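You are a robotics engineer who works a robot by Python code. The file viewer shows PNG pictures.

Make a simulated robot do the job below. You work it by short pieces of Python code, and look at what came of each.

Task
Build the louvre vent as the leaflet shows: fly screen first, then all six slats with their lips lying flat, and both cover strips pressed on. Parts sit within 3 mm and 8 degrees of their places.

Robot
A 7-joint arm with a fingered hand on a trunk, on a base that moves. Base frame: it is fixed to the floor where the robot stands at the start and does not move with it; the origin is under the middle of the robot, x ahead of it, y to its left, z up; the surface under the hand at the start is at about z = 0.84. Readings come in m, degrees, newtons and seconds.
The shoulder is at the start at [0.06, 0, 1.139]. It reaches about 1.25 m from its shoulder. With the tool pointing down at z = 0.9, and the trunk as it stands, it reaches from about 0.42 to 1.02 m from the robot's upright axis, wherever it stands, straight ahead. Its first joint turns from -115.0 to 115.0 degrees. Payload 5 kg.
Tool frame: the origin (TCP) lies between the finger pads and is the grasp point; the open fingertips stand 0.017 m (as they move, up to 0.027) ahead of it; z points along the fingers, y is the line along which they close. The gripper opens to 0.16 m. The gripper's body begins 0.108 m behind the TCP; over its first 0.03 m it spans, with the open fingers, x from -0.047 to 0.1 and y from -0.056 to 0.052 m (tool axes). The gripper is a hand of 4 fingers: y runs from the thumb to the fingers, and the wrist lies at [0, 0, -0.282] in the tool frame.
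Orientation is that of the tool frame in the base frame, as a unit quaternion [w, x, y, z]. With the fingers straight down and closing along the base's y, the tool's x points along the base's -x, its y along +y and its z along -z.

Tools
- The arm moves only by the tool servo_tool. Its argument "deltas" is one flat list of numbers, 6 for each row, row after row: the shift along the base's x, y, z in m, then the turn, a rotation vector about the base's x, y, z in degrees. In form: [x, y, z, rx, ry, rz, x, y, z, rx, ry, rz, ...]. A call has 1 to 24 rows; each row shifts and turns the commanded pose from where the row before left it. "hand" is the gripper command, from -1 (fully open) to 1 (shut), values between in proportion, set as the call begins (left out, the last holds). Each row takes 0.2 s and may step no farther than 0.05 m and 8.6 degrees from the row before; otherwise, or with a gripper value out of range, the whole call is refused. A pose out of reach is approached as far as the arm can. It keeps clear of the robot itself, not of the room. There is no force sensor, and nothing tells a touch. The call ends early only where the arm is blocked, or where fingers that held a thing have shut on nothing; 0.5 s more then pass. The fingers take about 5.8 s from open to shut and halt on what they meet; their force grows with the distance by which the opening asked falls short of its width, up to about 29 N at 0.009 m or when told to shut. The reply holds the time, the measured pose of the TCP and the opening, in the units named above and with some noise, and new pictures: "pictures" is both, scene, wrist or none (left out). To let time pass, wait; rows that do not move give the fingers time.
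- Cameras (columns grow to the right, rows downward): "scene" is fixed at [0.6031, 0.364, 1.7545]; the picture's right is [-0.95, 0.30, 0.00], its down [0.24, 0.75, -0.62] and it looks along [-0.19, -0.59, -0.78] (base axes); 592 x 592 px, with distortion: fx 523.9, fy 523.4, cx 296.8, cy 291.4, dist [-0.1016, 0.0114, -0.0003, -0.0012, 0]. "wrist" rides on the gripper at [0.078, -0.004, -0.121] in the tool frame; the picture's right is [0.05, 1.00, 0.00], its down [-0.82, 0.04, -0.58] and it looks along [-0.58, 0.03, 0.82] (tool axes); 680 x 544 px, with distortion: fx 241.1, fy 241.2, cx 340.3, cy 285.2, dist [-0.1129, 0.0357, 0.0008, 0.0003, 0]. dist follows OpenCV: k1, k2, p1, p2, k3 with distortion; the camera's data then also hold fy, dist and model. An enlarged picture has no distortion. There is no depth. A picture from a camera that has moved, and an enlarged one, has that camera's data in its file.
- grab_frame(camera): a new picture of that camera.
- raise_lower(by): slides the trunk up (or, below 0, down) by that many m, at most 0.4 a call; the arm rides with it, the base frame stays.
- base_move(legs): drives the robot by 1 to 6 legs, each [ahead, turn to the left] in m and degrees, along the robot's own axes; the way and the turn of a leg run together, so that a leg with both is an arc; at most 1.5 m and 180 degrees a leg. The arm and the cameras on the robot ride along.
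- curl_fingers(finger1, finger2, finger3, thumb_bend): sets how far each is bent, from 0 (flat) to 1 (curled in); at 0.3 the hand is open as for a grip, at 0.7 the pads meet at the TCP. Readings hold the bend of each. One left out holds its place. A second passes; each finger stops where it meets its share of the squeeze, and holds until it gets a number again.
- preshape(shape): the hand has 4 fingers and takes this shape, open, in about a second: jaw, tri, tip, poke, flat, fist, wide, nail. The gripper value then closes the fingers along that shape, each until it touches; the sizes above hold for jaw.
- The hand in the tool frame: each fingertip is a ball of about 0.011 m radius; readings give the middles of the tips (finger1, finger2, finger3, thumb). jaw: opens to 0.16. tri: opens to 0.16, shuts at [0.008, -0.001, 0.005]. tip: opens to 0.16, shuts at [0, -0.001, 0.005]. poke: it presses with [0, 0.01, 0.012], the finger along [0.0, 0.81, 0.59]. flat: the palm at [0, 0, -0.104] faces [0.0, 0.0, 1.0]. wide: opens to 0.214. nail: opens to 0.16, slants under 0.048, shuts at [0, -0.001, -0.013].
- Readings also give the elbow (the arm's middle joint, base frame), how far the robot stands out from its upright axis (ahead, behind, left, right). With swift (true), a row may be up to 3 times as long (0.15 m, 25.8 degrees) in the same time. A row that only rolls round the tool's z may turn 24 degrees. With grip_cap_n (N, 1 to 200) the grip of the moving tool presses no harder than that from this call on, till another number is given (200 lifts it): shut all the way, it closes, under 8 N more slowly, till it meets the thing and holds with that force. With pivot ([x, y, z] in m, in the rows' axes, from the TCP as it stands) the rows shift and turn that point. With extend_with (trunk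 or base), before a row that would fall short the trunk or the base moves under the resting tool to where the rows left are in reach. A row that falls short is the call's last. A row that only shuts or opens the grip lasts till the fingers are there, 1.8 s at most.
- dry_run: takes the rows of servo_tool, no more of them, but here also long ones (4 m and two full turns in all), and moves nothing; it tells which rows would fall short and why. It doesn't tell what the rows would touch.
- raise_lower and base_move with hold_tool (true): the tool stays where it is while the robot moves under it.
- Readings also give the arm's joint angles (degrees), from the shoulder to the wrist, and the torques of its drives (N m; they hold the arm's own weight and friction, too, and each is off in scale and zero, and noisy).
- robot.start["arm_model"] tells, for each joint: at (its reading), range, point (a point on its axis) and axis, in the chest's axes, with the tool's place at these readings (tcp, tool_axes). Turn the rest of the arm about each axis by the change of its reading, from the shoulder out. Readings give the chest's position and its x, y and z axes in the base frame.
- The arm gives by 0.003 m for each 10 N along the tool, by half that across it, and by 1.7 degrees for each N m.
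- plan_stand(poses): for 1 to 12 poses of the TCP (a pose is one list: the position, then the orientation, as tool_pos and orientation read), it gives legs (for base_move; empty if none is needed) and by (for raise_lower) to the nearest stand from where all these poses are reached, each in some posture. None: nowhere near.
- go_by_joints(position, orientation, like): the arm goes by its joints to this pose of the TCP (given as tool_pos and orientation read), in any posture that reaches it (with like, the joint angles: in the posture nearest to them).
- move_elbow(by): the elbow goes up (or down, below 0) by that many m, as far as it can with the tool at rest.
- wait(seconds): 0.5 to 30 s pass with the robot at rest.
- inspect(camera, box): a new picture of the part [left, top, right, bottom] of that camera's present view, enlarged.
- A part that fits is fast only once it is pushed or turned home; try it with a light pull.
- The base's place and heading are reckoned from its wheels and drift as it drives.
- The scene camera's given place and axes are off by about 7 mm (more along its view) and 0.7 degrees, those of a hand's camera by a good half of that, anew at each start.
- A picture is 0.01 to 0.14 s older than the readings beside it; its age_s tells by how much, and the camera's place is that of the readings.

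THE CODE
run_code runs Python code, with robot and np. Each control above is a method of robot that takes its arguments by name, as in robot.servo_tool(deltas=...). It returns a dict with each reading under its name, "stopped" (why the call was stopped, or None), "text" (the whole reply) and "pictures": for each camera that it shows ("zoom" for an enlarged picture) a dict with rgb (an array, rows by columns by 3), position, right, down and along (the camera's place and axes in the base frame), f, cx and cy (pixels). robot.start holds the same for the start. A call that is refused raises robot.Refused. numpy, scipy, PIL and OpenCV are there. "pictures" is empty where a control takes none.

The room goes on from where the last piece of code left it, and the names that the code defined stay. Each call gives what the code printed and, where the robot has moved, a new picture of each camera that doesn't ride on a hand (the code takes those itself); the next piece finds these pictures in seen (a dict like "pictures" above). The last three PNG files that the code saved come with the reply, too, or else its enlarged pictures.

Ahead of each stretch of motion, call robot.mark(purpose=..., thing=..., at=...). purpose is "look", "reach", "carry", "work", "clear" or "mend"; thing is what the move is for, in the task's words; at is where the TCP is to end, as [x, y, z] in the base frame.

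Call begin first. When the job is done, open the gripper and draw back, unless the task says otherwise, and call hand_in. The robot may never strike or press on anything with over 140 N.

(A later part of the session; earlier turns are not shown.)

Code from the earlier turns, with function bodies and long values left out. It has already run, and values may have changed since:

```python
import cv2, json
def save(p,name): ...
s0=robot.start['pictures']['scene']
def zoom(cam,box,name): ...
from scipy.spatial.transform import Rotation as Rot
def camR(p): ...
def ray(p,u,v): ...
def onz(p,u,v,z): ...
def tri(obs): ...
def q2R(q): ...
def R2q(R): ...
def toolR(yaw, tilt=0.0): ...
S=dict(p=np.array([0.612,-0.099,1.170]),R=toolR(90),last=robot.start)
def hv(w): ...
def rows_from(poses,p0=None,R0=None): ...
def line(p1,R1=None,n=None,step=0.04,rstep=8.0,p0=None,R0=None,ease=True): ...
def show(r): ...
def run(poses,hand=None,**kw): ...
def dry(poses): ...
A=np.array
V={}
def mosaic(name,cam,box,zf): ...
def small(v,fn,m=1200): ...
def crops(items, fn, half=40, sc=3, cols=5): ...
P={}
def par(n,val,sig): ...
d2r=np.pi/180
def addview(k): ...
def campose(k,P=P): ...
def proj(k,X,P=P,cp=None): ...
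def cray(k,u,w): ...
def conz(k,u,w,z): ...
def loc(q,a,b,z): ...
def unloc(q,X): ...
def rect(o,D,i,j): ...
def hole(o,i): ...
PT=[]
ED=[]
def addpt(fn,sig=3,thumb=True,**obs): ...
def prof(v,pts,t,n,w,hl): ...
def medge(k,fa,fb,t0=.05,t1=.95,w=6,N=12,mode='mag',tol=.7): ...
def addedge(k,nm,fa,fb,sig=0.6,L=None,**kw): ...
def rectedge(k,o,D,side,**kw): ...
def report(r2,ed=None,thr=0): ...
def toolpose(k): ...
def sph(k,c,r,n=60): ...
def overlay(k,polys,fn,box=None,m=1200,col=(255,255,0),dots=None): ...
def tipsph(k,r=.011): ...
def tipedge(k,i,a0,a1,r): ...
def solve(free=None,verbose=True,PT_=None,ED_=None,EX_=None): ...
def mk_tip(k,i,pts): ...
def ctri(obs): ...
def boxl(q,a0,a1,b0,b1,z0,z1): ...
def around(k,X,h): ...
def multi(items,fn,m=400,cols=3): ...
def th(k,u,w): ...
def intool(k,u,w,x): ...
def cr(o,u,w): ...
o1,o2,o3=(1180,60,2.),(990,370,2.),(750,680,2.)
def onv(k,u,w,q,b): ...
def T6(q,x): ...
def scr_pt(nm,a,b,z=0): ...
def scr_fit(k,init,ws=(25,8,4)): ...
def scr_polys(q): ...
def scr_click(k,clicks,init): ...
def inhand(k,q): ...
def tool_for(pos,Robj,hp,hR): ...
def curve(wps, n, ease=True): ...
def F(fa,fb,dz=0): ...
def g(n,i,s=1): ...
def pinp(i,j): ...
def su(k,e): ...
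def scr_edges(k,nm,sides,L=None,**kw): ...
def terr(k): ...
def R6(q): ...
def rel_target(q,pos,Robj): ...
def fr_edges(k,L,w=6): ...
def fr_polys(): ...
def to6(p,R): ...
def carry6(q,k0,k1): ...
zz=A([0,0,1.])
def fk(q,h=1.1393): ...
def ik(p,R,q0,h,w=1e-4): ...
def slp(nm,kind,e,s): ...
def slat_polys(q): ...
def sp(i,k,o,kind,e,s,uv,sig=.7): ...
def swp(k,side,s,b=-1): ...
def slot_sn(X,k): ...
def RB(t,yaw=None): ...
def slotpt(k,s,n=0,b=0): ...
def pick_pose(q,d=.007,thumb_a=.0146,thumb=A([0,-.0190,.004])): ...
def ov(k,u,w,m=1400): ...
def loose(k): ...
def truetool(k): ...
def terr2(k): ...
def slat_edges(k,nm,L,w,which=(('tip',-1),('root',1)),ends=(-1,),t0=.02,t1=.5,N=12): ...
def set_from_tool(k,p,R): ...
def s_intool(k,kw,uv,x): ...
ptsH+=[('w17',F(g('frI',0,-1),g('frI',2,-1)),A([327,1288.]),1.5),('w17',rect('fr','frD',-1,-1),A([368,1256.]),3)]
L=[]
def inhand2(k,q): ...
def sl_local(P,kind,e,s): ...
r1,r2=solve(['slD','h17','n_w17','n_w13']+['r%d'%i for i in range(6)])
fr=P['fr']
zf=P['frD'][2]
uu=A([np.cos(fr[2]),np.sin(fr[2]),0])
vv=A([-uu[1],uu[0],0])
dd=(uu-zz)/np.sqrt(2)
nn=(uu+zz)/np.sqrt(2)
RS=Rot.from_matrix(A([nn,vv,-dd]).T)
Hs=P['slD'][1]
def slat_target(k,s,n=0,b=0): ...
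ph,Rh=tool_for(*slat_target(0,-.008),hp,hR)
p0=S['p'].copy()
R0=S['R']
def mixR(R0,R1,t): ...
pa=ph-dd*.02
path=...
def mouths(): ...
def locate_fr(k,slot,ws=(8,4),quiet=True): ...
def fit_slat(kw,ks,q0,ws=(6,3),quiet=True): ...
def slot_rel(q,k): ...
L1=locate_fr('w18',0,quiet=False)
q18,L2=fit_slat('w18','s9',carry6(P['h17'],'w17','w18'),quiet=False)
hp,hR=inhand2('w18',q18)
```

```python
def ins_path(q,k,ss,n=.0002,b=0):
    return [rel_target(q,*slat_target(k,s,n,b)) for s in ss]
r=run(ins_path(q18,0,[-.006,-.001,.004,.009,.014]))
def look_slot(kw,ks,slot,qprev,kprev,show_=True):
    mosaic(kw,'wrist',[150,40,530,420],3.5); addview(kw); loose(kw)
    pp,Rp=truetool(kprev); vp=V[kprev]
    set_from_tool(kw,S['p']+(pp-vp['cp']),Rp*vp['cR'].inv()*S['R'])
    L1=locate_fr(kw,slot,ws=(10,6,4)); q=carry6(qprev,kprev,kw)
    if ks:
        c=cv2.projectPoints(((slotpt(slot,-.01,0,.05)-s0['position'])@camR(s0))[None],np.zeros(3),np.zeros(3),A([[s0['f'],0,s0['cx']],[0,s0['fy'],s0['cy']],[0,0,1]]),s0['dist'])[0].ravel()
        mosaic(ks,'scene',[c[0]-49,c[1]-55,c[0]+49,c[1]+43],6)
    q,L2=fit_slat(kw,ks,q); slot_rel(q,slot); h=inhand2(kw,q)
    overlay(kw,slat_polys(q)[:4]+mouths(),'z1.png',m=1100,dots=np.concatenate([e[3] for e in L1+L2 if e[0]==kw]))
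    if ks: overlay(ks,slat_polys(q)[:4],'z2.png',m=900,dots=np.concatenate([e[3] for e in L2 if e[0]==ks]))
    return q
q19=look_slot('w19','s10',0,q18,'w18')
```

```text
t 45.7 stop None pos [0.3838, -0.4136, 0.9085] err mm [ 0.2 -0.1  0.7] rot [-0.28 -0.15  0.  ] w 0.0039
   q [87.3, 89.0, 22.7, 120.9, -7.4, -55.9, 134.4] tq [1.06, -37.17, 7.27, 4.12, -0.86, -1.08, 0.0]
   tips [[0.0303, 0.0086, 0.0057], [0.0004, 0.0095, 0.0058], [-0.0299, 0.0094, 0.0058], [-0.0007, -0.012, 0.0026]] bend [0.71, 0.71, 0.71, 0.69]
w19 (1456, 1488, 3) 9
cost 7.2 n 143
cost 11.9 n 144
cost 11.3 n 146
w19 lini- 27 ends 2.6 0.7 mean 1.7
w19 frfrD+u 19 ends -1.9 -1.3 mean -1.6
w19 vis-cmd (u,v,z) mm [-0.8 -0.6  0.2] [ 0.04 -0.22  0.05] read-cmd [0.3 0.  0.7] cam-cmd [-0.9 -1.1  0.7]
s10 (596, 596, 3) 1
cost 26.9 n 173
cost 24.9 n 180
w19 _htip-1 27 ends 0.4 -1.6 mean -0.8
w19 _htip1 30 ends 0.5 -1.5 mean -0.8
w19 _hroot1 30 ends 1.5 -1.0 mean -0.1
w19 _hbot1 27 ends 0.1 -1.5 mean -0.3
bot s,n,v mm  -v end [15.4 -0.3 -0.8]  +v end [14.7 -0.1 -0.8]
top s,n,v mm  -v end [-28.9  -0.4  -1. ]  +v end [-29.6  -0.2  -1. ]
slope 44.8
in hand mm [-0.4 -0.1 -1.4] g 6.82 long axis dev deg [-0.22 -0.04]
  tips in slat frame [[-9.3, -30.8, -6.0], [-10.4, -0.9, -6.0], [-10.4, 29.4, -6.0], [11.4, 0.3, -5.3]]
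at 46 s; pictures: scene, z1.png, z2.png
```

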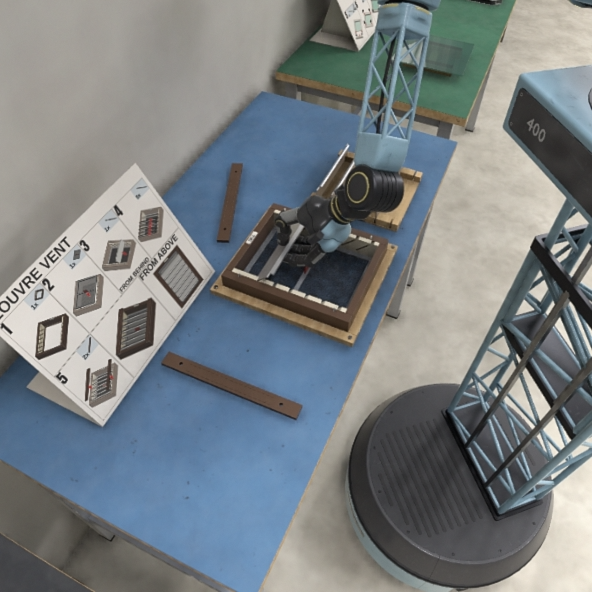

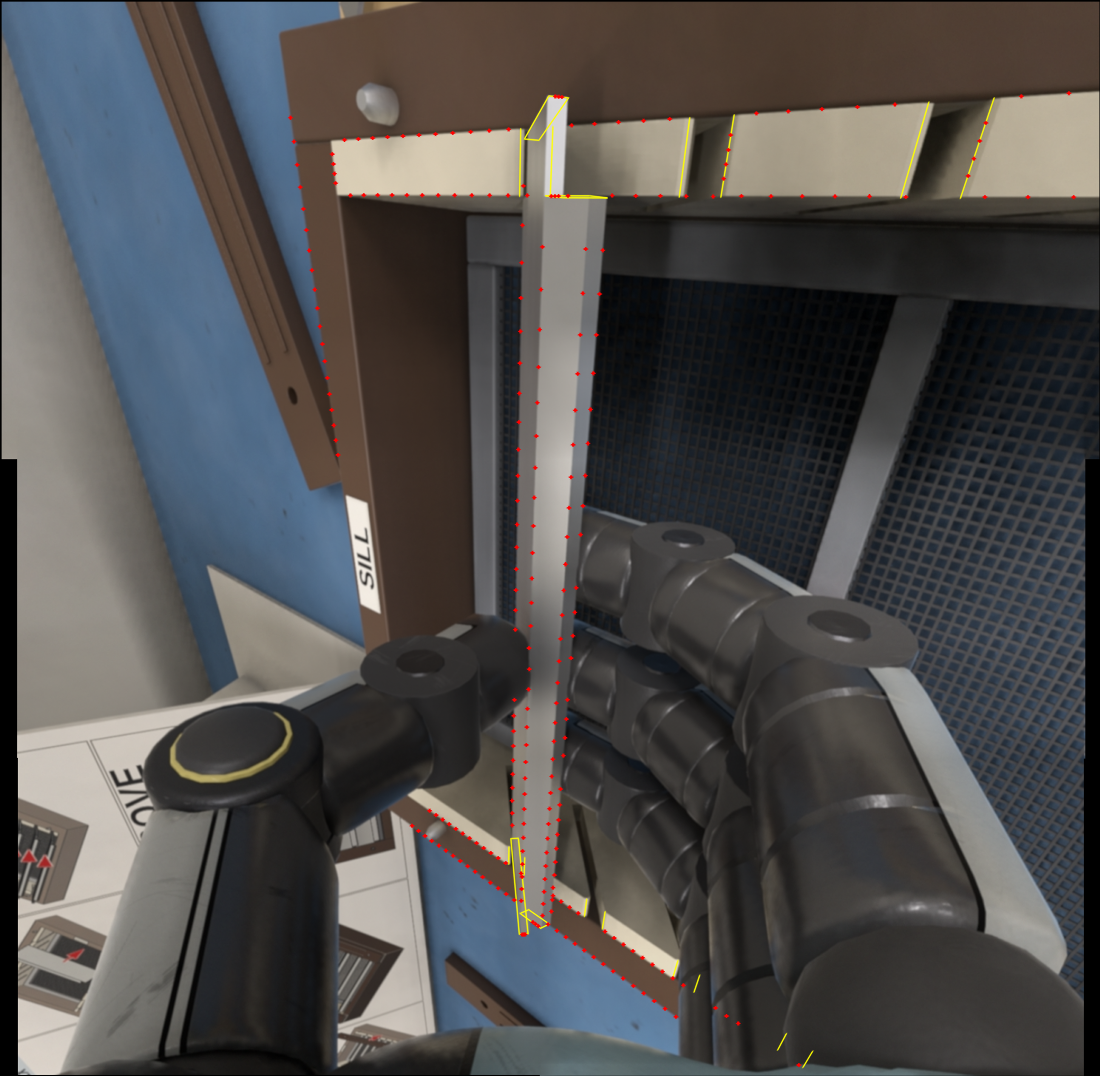

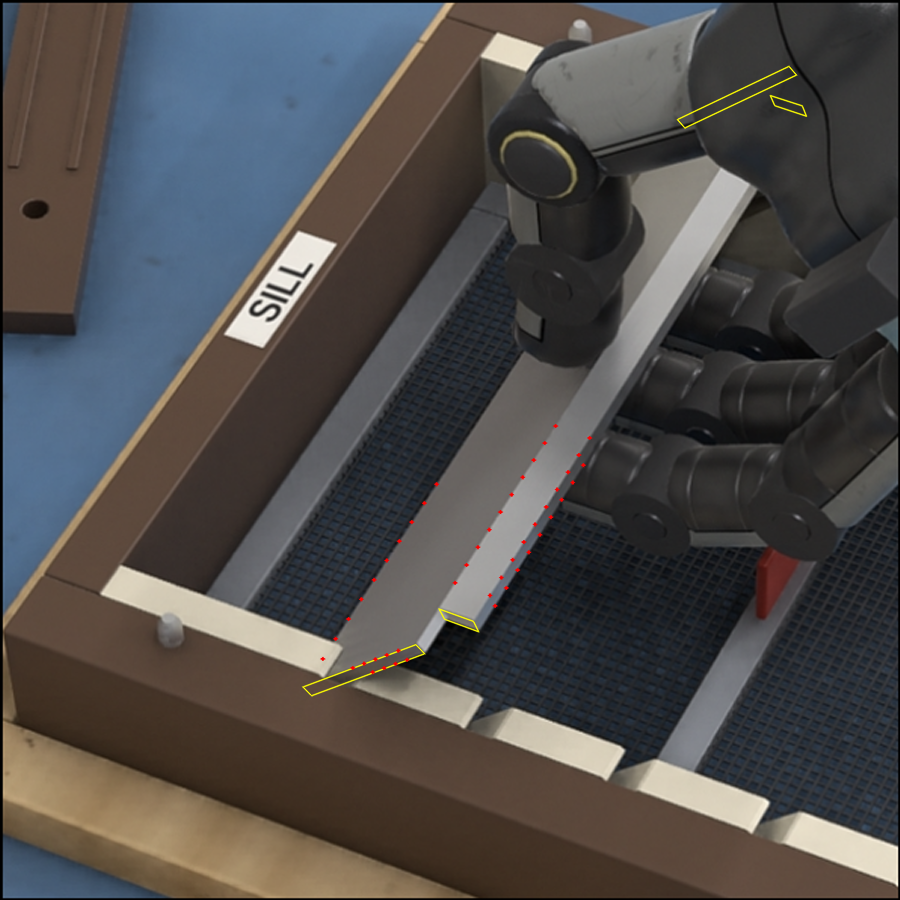

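```python
FY=[.0004,.0095,.017,.021,.030,.09]; FJ=A([[.004,.0218,-.0102,.0435,-.044],[.006,.030,-.010,.048,-.045],[.006,.037,-.0105,.053,-.046],[.0065,.0395,-.011,.055,-.047],[.006,.0466,-.013,.059,-.049],[.006,.083,-.019,.069,-.056]])
TY=[.010,.017,.033,.092]; TJ=A([[.004,-.0223,-.013,-.048,-.048],[.004,-.029,-.013,-.0543,-.048],[.004,-.042,-.015,-.0635,-.051],[.004,-.083,-.017,-.066,-.055]])
def digits(yf,yt):
    f=[np.interp(yf,FY,FJ[:,i]) for i in range(5)]; t=[np.interp(-yt,TY,TJ[:,i]) for i in range(5)]
    Fp=A([[yf,f[0]],f[1:3],f[3:5],[.045,-.103]]); Tp=A([[yt,t[0]],t[1:3],t[3:5],[-.04,-.105]])
    return [('f',Fp[0],Fp[1],.010),('f',Fp[1],Fp[2],.0108),('f',Fp[2],Fp[3],.0125),('t',Tp[0],Tp[1],.0124),('t',Tp[1],Tp[2],.013),('t',Tp[2],Tp[3],.014)]
def caps2d(p,R,yf,yt):
    def w(x): X=unloc(P['fr'],p+R.apply([0,x[0],x[1]])); return A([X[0],X[2]-zf])
    return [(n,w(a),w(b),r) for n,a,b,r in digits(yf,yt)]
def segd(x,a,b): t=np.clip((x-a)@(b-a)/((b-a)@(b-a)),0,1); return np.linalg.norm(x-a-t[:,None]*(b-a),axis=1)
RAIL=np.c_[np.linspace(-.1477,-.132,17),np.zeros(17)]; TAB=A([[-.003,-.0235],[.0015,-.0235]])
def clr(C,pts,who='ft'): return min((segd(pts,a,b)-r).min() for n,a,b,r in C if n in who)*1e3
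hp,hR=inhand2('w19',q19)
for k in range(6):
    row=[]
    for s in (0,.01,.015,.02,.025,.03,.035,.04,.045,.0495):
        p,R=tool_for(*slat_target(k,s),hp,hR); O=np.r_[RAIL,TAB]
        row.append('%d:%.0f/%.0f'%(s*1e3,clr(caps2d(p,R,.0092,-.012),O),clr(caps2d(p-nn*.0025,R,.017,-.019),O)))
    print(k,*row)
```

```text
in hand mm [-0.4 -0.1 -1.4] g 6.82 long axis dev deg [-0.22 -0.04]
  tips in slat frame [[-9.3, -30.8, -6.0], [-10.4, -0.9, -6.0], [-10.4, 29.4, -6.0], [11.4, 0.3, -5.3]]
0 0:33/27 10:28/20 15:26/17 20:24/15 25:22/14 30:20/12 35:19/11 40:17/9 45:15/8 49:13/7
1 0:33/28 10:26/20 15:23/16 20:19/13 25:16/9 30:12/6 35:8/2 40:4/-1 45:1/-5 49:-2/-8
2 0:34/27 10:35/27 15:32/28 20:27/28 25:22/23 30:17/18 35:12/14 40:7/9 45:3/4 49:-1/0
3 0:19/11 10:16/8 15:13/7 20:11/5 25:9/2 30:8/1 35:9/1 40:10/2 45:10/4 49:11/5
4 0:9/3 10:2/-4 15:-1/-8 20:-3/-11 25:-5/-11 30:-7/-11 35:-8/-11 40:-10/-11 45:-11/-10 49:-11/-12
5 0:10/7 10:3/-3 15:-1/-7 20:-4/-9 25:-8/-6 30:-9/-2 35:-5/1 40:-3/5 45:-1/7 49:1/9
at 46 s; pictures: none, as the robot has not moved
```

```python
r=run(ins_path(q19,0,[.020,.028,.036,.040],n=0,b=-.0002))
p0=S['p'].copy(); R0=S['R']
robot.mark(purpose='clear',thing='first slat',at=(p0-dd*.05).tolist())
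r=run([(p0-nn*a,R0) for a in (.0005,.0015,.0025)],hand=hv(.014))
def scene_frame(nm,fn='z1.png',slots=()):
    mosaic(nm,'scene',[215,195,395,320],6)
    polys=[]
    for k in slots: polys+=slat_polys(to6(*slat_target(k,.0495,-.0005)))[2:4]
    overlay(nm,polys,fn,m=1400)
scene_frame('s11','z2.png',(0,))
mosaic('w20','wrist',[245,40,435,400],3.5); small(V['w20'],'z1.png',1000)
```

```text
t 46.8 stop None pos [0.3969, -0.4258, 0.8901] err mm [-0.6 -1.1 -0.3] rot [0.1  0.02 0.02] w 0.0039
   q [85.5, 90.2, 22.8, 117.2, -6.2, -53.8, 134.8] tq [0.7, -38.41, 8.14, 3.79, -0.78, -1.06, -0.07]
   tips [[0.0303, 0.0086, 0.0057], [0.0004, 0.0095, 0.0058], [-0.0299, 0.0094, 0.0058], [-0.0007, -0.012, 0.0026]] bend [0.71, 0.71, 0.71, 0.69]
t 48.6 stop None pos [0.3966, -0.4228, 0.8891] err mm [0.4 0.7 0.5] rot [-0.05  0.11  0.07] w 0.0105
   q [85.6, 90.5, 22.7, 117.2, -6.4, -54.0, 134.8] tq [1.09, -37.05, 7.74, 3.28, -0.65, -0.96, 0.03]
   tips [[0.0307, 0.0146, 0.006], [0.0, 0.0139, 0.0057], [-0.0302, 0.0138, 0.0061], [-0.0001, -0.0156, 0.0033]] bend [0.68, 0.68, 0.68, 0.67]
s11 (758, 1089, 3) 4
w20 (1362, 776, 3) 3
at 49 s; pictures: scene, z2.png, z1.png
```

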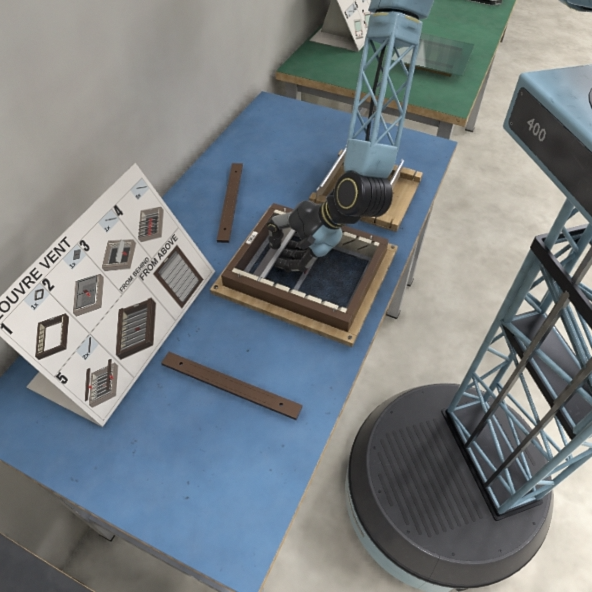

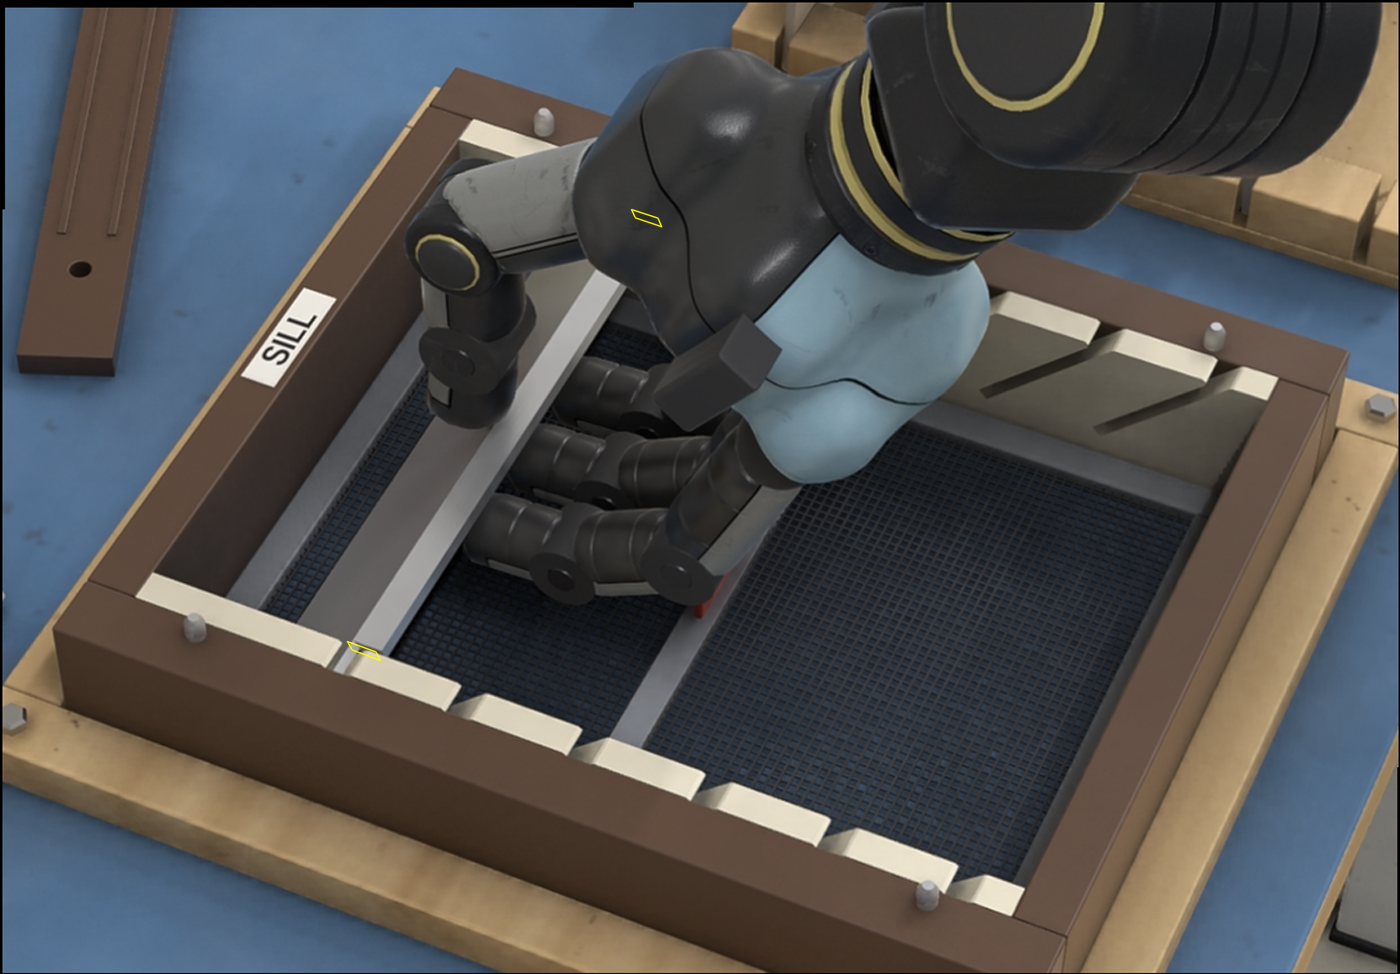

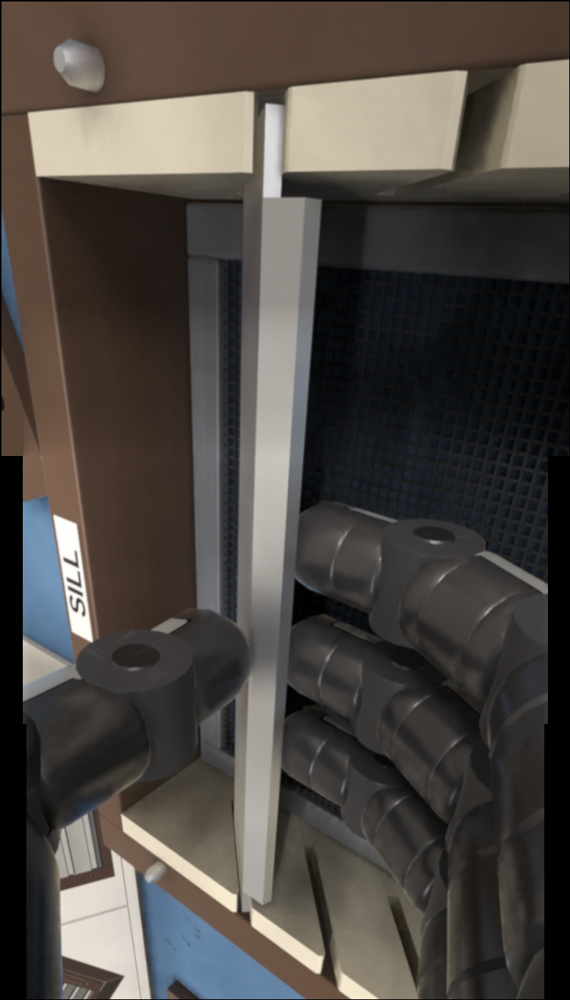

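```python
def look_free(kw,slot,kprev,s0_=None,srange=(.0,.052)):
    mosaic(kw,'wrist',[150,40,530,420],3.5); addview(kw); loose(kw)
    pp,Rp=truetool(kprev); vp=V[kprev]
    set_from_tool(kw,S['p']+(pp-vp['cp']),Rp*vp['cR'].inv()*S['R'])
    return locate_fr(kw,slot,ws=(12,6,4))
L1=look_free('w21',0,'w19')
overlay('w21',slat_polys(to6(*slat_target(0,.0495,-.0005)))[:4]+[sph('w21',truetool('w21')[0]+truetool('w21')[1].apply(t),r_) for t,r_ in (([0,.017,.006],.01),([0,-.019,.004],.0124))],'z1.png',m=1300)
mosaic('s12','scene',[230,240,290,300],6); overlay('s12',slat_polys(to6(*slat_target(0,.0495,-.0005)))[:4],'z2.png',m=900,box=(80,130,280,330))
```

```text
w21 (1456, 1488, 3) 9
no edge w21 m2
cost 14.8 n 127
no edge w21 m2
cost 14.8 n 127
no edge w21 m2
cost 14.7 n 131
w21 lini- 25 ends 2.3 0.9 mean 2.0
w21 lin+ 27 ends -1.3 -0.9 mean -0.9
w21 frfrD+v 25 ends 1.6 0.5 mean 0.8
w21 frfrD+u 18 ends -2.0 -2.3 mean -1.9
w21 vis-cmd (u,v,z) mm [-0.5 -0.1 -0.2] [-0.05  0.09  0.17] read-cmd [-0.1  0.8  0.5] cam-cmd [-1.   0.6 -0.1]
s12 (589, 589, 3) 1
at 49 s; pictures: z1.png, z2.png
```

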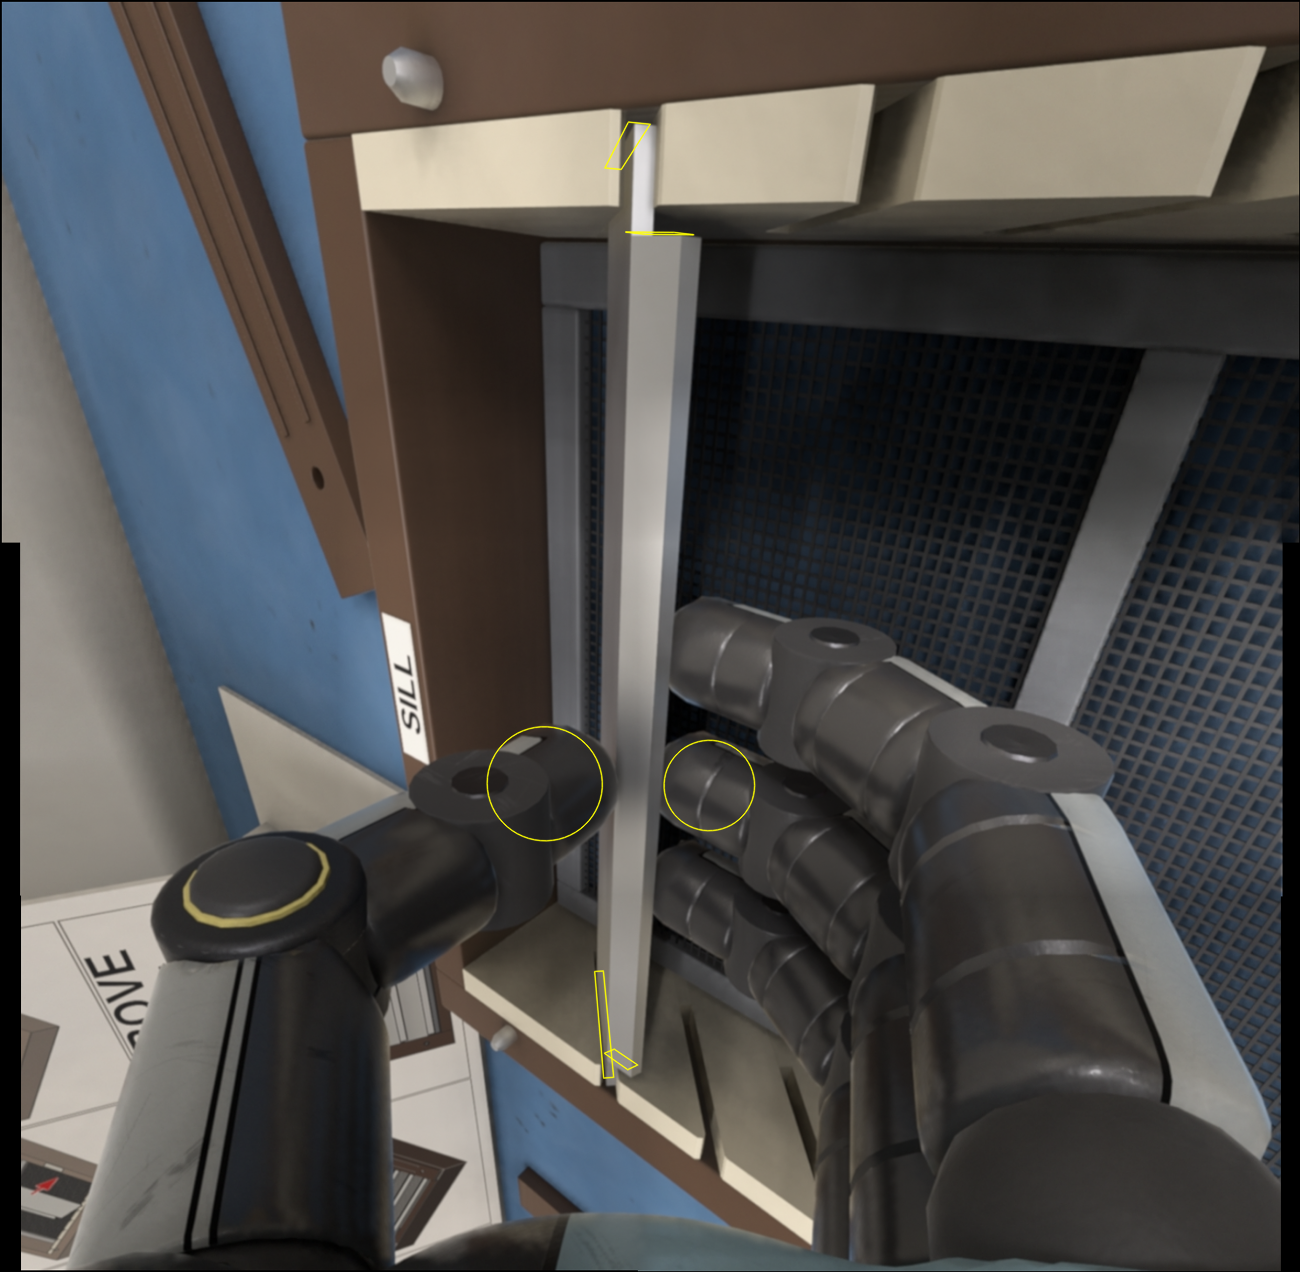

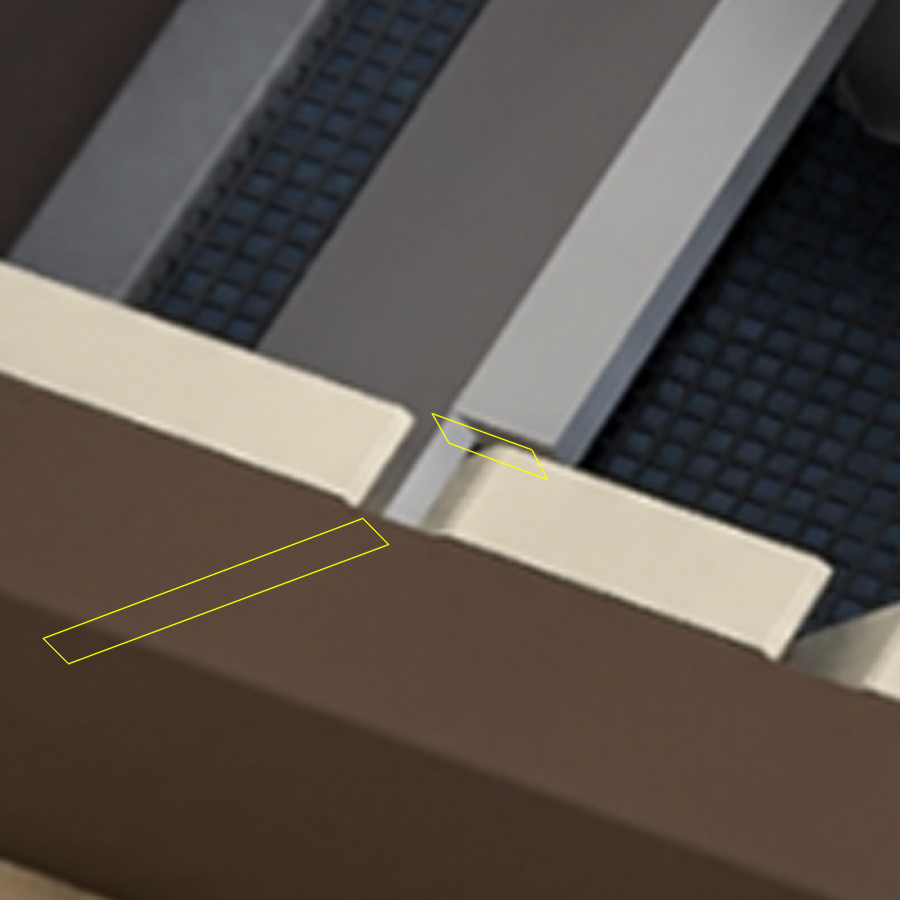

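```python
def to_rack(i,name,first,n=15):
    pg,Rg=pick_pose(P['r%d'%i],d=.008,thumb_a=.0128)
    ph=pg+zz*.028+uu*.005; p0=S['p'].copy(); R0=S['R']
    sv=dict(S); S['p'],S['R']=first[-1]; pa=first[-1][0]; Ra=first[-1][1]
    path=curve([(np.r_[(pa*.9+ph*.1)[:2],.935],mixR(Ra,Rg,.12)),(np.r_[(pa*.2+ph*.8)[:2],.945],mixR(Ra,Rg,.85)),(ph,Rg)],n); S.update(sv)
    return first+path,pg,Rg
p0=S['p'].copy(); R0=S['R']
first=[(p0-nn*a-dd*b,R0) for a,b in ((.001,.001),(.002,.005),(.003,.014))]
path,pg,Rg=to_rack(1,'second slat',first,13)
robot.mark(purpose='reach',thing='second slat',at=pg.tolist())
r=run(path,hand=hv(.014))
def look_rack(kw,i):
    mosaic(kw,'wrist',[100,40,480,420],3.5); addview(kw); loose(kw); set_from_tool(kw,S['p']+zz*.0005-vv*.001,S['R'])
    for w in (14,7,4):
        L=[]
        for j in range(i+1,min(6,i+4)):
            nm='r%d'%j; slat_edges(kw,nm,L,min(w,9),which=(('tip',-1),),ends=(),t1=.55)
            addedge(kw,nm+'tend',slp(nm,'top',-1,1),slp(nm,'top',-1,-1),L=L,w=w,t0=.3,t1=.7,N=3)
        I0,I1=g('frI',0,-1),g('frI',0)
        addedge(kw,'lin-',F(I0,g('frI',2,-1)),F(I1,g('frI',2,-1)),w=min(w,6),N=40,L=L)
        for nm,a,b in RKE: addedge(kw,nm,a,b,w=w,N=24,L=L,mode='blue')
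        r1,r2=solve(['n_'+kw],False,[],L,[])
    report(r2,L,thr=1.2); terr2(kw)
    overlay(kw,sum([slat_polys(P['r%d'%j])[:4] for j in range(i,6)],[]),'z1.png',m=1100,dots=np.concatenate([e[3] for e in L]))
    return truetool(kw)[0]-S['p']
c1,e=ctri([('s0',*cr(o1,1204,341)),('w13',*ov('w13',771,145))]); print(c1,e)
ur=R6(P['r2']).apply([1,0,0])*[1,1,0]; vr=A([-ur[1],ur[0],0])
RKE=[('rkv',lambda P:c1,lambda P:c1+ur*.235)]
err=look_rack('w22',1)
scene_frame('s13','z2.png',(0,))
```

```text
max row 0.0365 4.28
t 52.3 stop None pos [0.0672, -0.5613, 0.9189] err mm [ 0.  -0.7  2.1] rot [ 0.39 -0.08  0.04] w 0.0138
   q [84.1, 73.1, -4.1, 101.5, 6.2, 8.9, 129.8] tq [-0.33, -44.03, -2.13, -3.78, 0.06, 0.12, 0.04]
   tips [[0.03, 0.0175, 0.007], [-0.0002, 0.0169, 0.0053], [-0.0307, 0.0181, 0.0068], [0.0008, -0.0191, 0.0038]] bend [0.67, 0.67, 0.67, 0.67]
[-0.0488 -0.6082  0.8621] [0.0001 0.0001]
w22 (1466, 1483, 3) 9
no edge w22 r4tend
cost 83.4 n 71
no edge w22 r4tend
cost 96.8 n 81
no edge w22 r4tend
cost 82.5 n 83
w22 r3tip-1 12 ends 2.8 -2.2 mean 0.1
w22 r3tend 3 ends -2.0 -1.9 mean -2.0
w22 r4tip-1 9 ends 3.4 -2.4 mean 0.6
w22 lin- 17 ends -0.7 2.4 mean 0.5
w22 rkv 21 ends -3.2 -2.6 mean -2.9
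w22 vis-cmd (u,v,z) mm [0.8 1.5 2.6] [-1.52  0.35 -0.08] read-cmd [ 0.5 -0.5  2.1] cam-cmd [-0.3 -0.4  3.6]
s13 (758, 1089, 3) 4
at 52 s; pictures: scene, z1.png, z2.png
```

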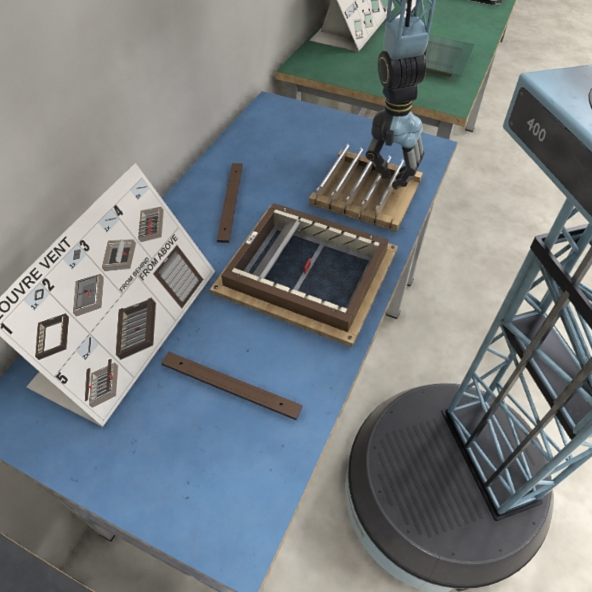

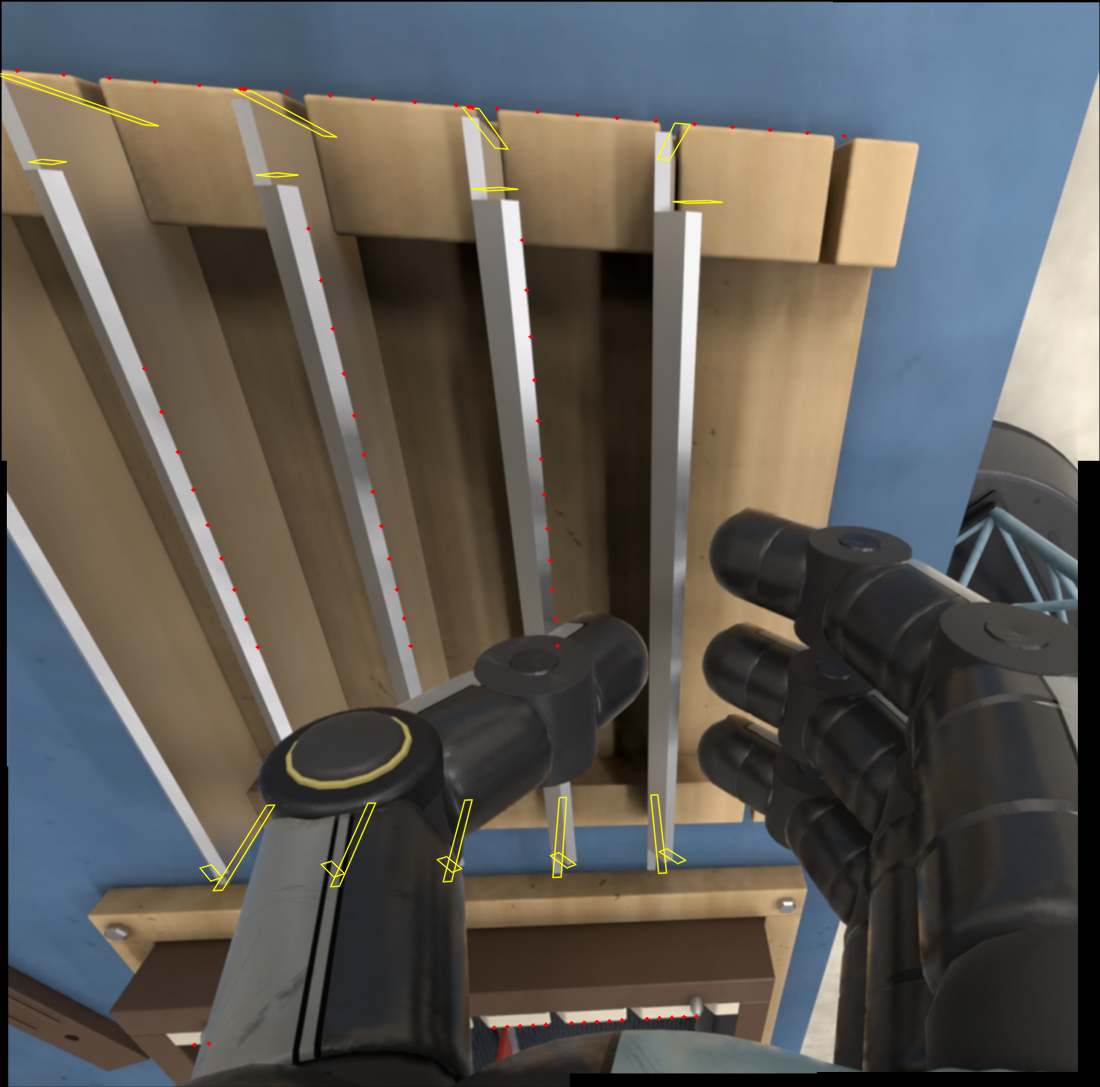

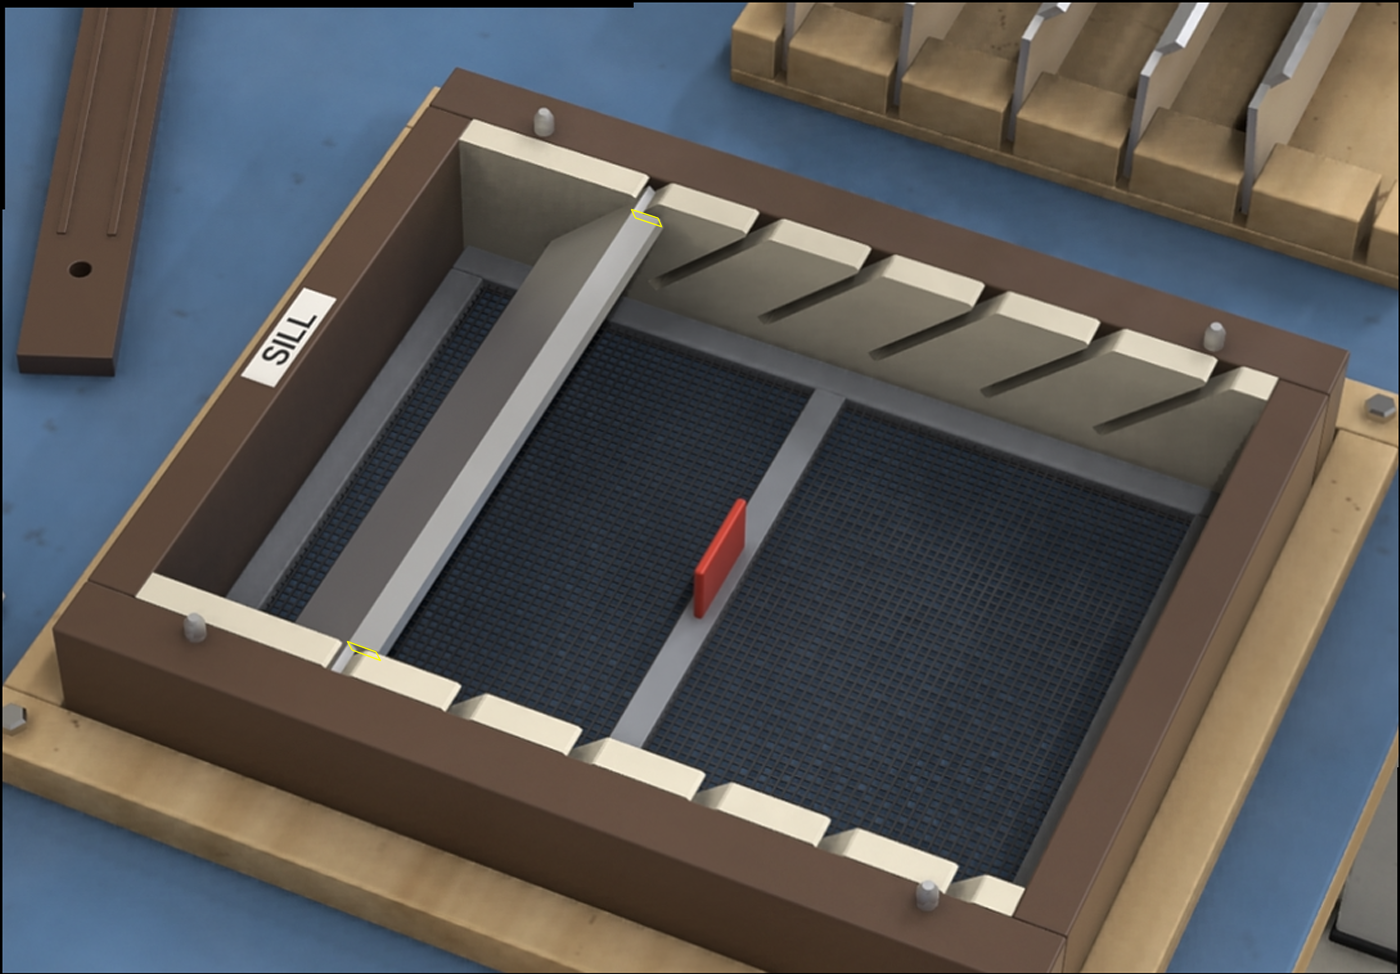

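```python
def fit_placed(ks,k,s=.048,ws=(4,3,2.5),tr=(.03,.97)):
    nm='_p'; par(nm,[s,s,-.0005,0],[.01,.01,.0004,.001])
    def pp(kind,e,sd):
        def f(Q):
            x=sl_local(Q,kind,e,sd); q=Q[nm]; sv=(q[0]+q[1])/2+(q[1]-q[0])/2*x[1]/Q['slD'][0]
            return slotpt(k,sv-Hs-x[2],q[2]+x[0],q[3]+x[1])
        return f
    for w in ws:
        L=[]
        for kind,sd in (('bot',1),('tip',-1),('tip',1),('root',1))[(0 if k==0 else 1):]: addedge(ks,kind+str(sd),pp(kind,-1,sd),pp(kind,1,sd),L=L,w=w,t0=tr[0],t1=tr[1],N=20,sig=.4)
        r1,r2=solve([nm],False,[],L,[])
    q=P.pop(nm); print('slat',k,'s ends',(q[:2]*1e3).round(1),'n',(q[2]*1e3).round(1),'res',[round(float(np.abs(x).mean()),1) for x in r2]); return q
fit_placed('s13',0); fit_placed('s11',0,tr=(.55,.95))
X=slotpt(0,.03,0,-.0977)
mosaic('s14','scene',[275,205,315,245],6)
multi([(k,[],around(k,X,55*V[k]['f']/3143)) for k in ('s0','s14')],'z1.png',m=700,cols=2)
z=zoom('wrist',[190,370,290,450],'z2.png')
```

```text
cost 1.7 n 82
cost 1.7 n 82
cost 1.7 n 82
slat 0 s ends [47.8 48.1] n -0.5 res [0.2, 0.1, 0.1, 0.3]
cost 1.7 n 79
cost 1.7 n 80
cost 1.7 n 80
slat 0 s ends [46.7 46.5] n -0.5 res [0.2, 0.1, 0.1, 0.3]
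s14 (591, 591, 3) 1
at 52 s; pictures: t.png, z1.png, z2.png
```

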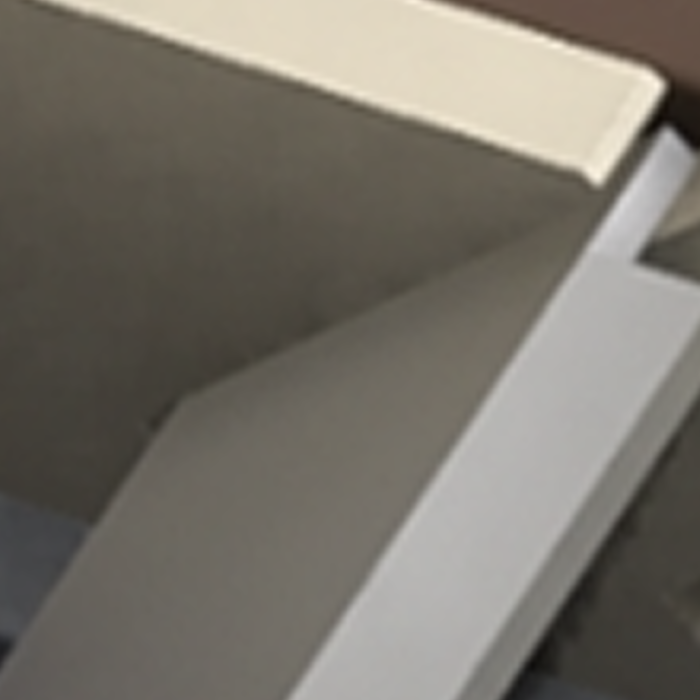

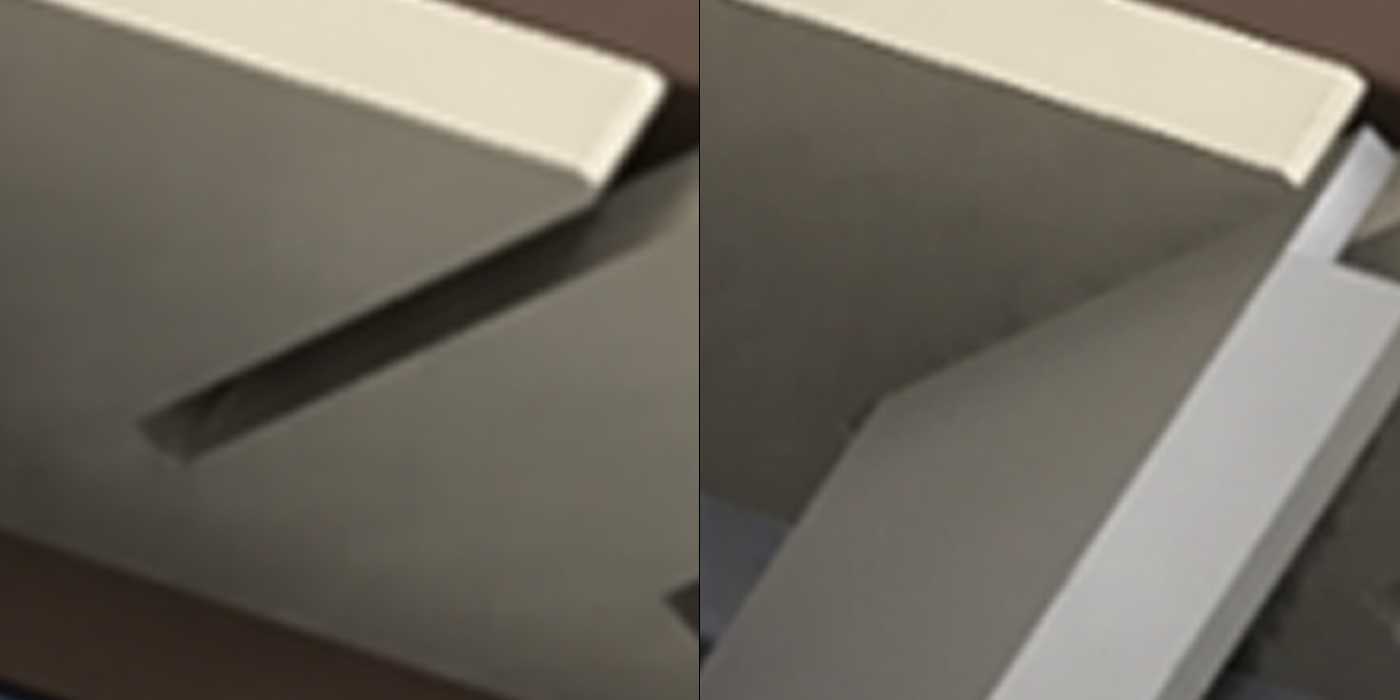

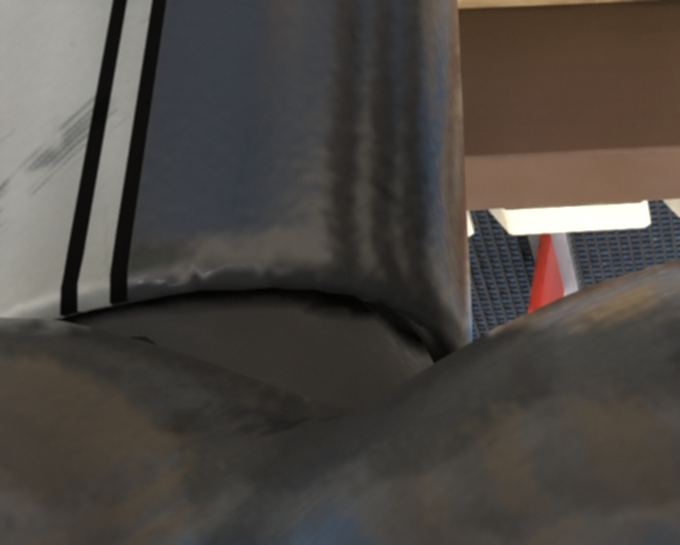

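```python
def look_rack(kw,i,new=True):
    if new: mosaic(kw,'wrist',[100,40,480,420],3.5)
    addview(kw); loose(kw); set_from_tool(kw,(S['p']+A(S['last']['tool_pos']))/2+zz*.0003+uu*.0007,q2R(S['last']['orientation']))
    for w in (12,7,4):
        L=[]
        for j in range(i+1,min(6,i+4)):
            nm='r%d'%j; slat_edges(kw,nm,L,min(w,8),which=(('tip',-1),('root',1)) if w<5 and j==i+1 else (('tip',-1),),ends=(),t1=.55)
        I0,I1=g('frI',0,-1),g('frI',0)
        addedge(kw,'lin-',F(I0,g('frI',2,-1)),F(I1,g('frI',2,-1)),w=min(w,5),N=40,L=L)
        for nm,a,b in RKE: addedge(kw,nm,a,b,w=w,N=24,L=L,mode='blue')
        r1,r2=solve(['n_'+kw],False,[],L,[])
    report(r2,L,thr=1.2); terr2(kw)
    overlay(kw,sum([slat_polys(P['r%d'%j])[:4] for j in range(i,6)],[]),'z1.png',m=1000,dots=np.concatenate([e[3] for e in L]))
    return truetool(kw)[0]-S['p']
err=look_rack('w22',1,False)
```

```text
cost 3.5 n 80
cost 3.5 n 79
cost 10.0 n 92
w22 r2root1 12 ends 1.4 0.8 mean 1.0
w22 r3tip-1 12 ends -1.2 -0.7 mean -0.9
w22 vis-cmd (u,v,z) mm [ 0.9 -1.1  2.9] [0.2  0.22 0.03] read-cmd [ 0.5 -0.5  2.1] cam-cmd [-0.3 -0.4  3.6]
at 52 s; pictures: z1.png
```

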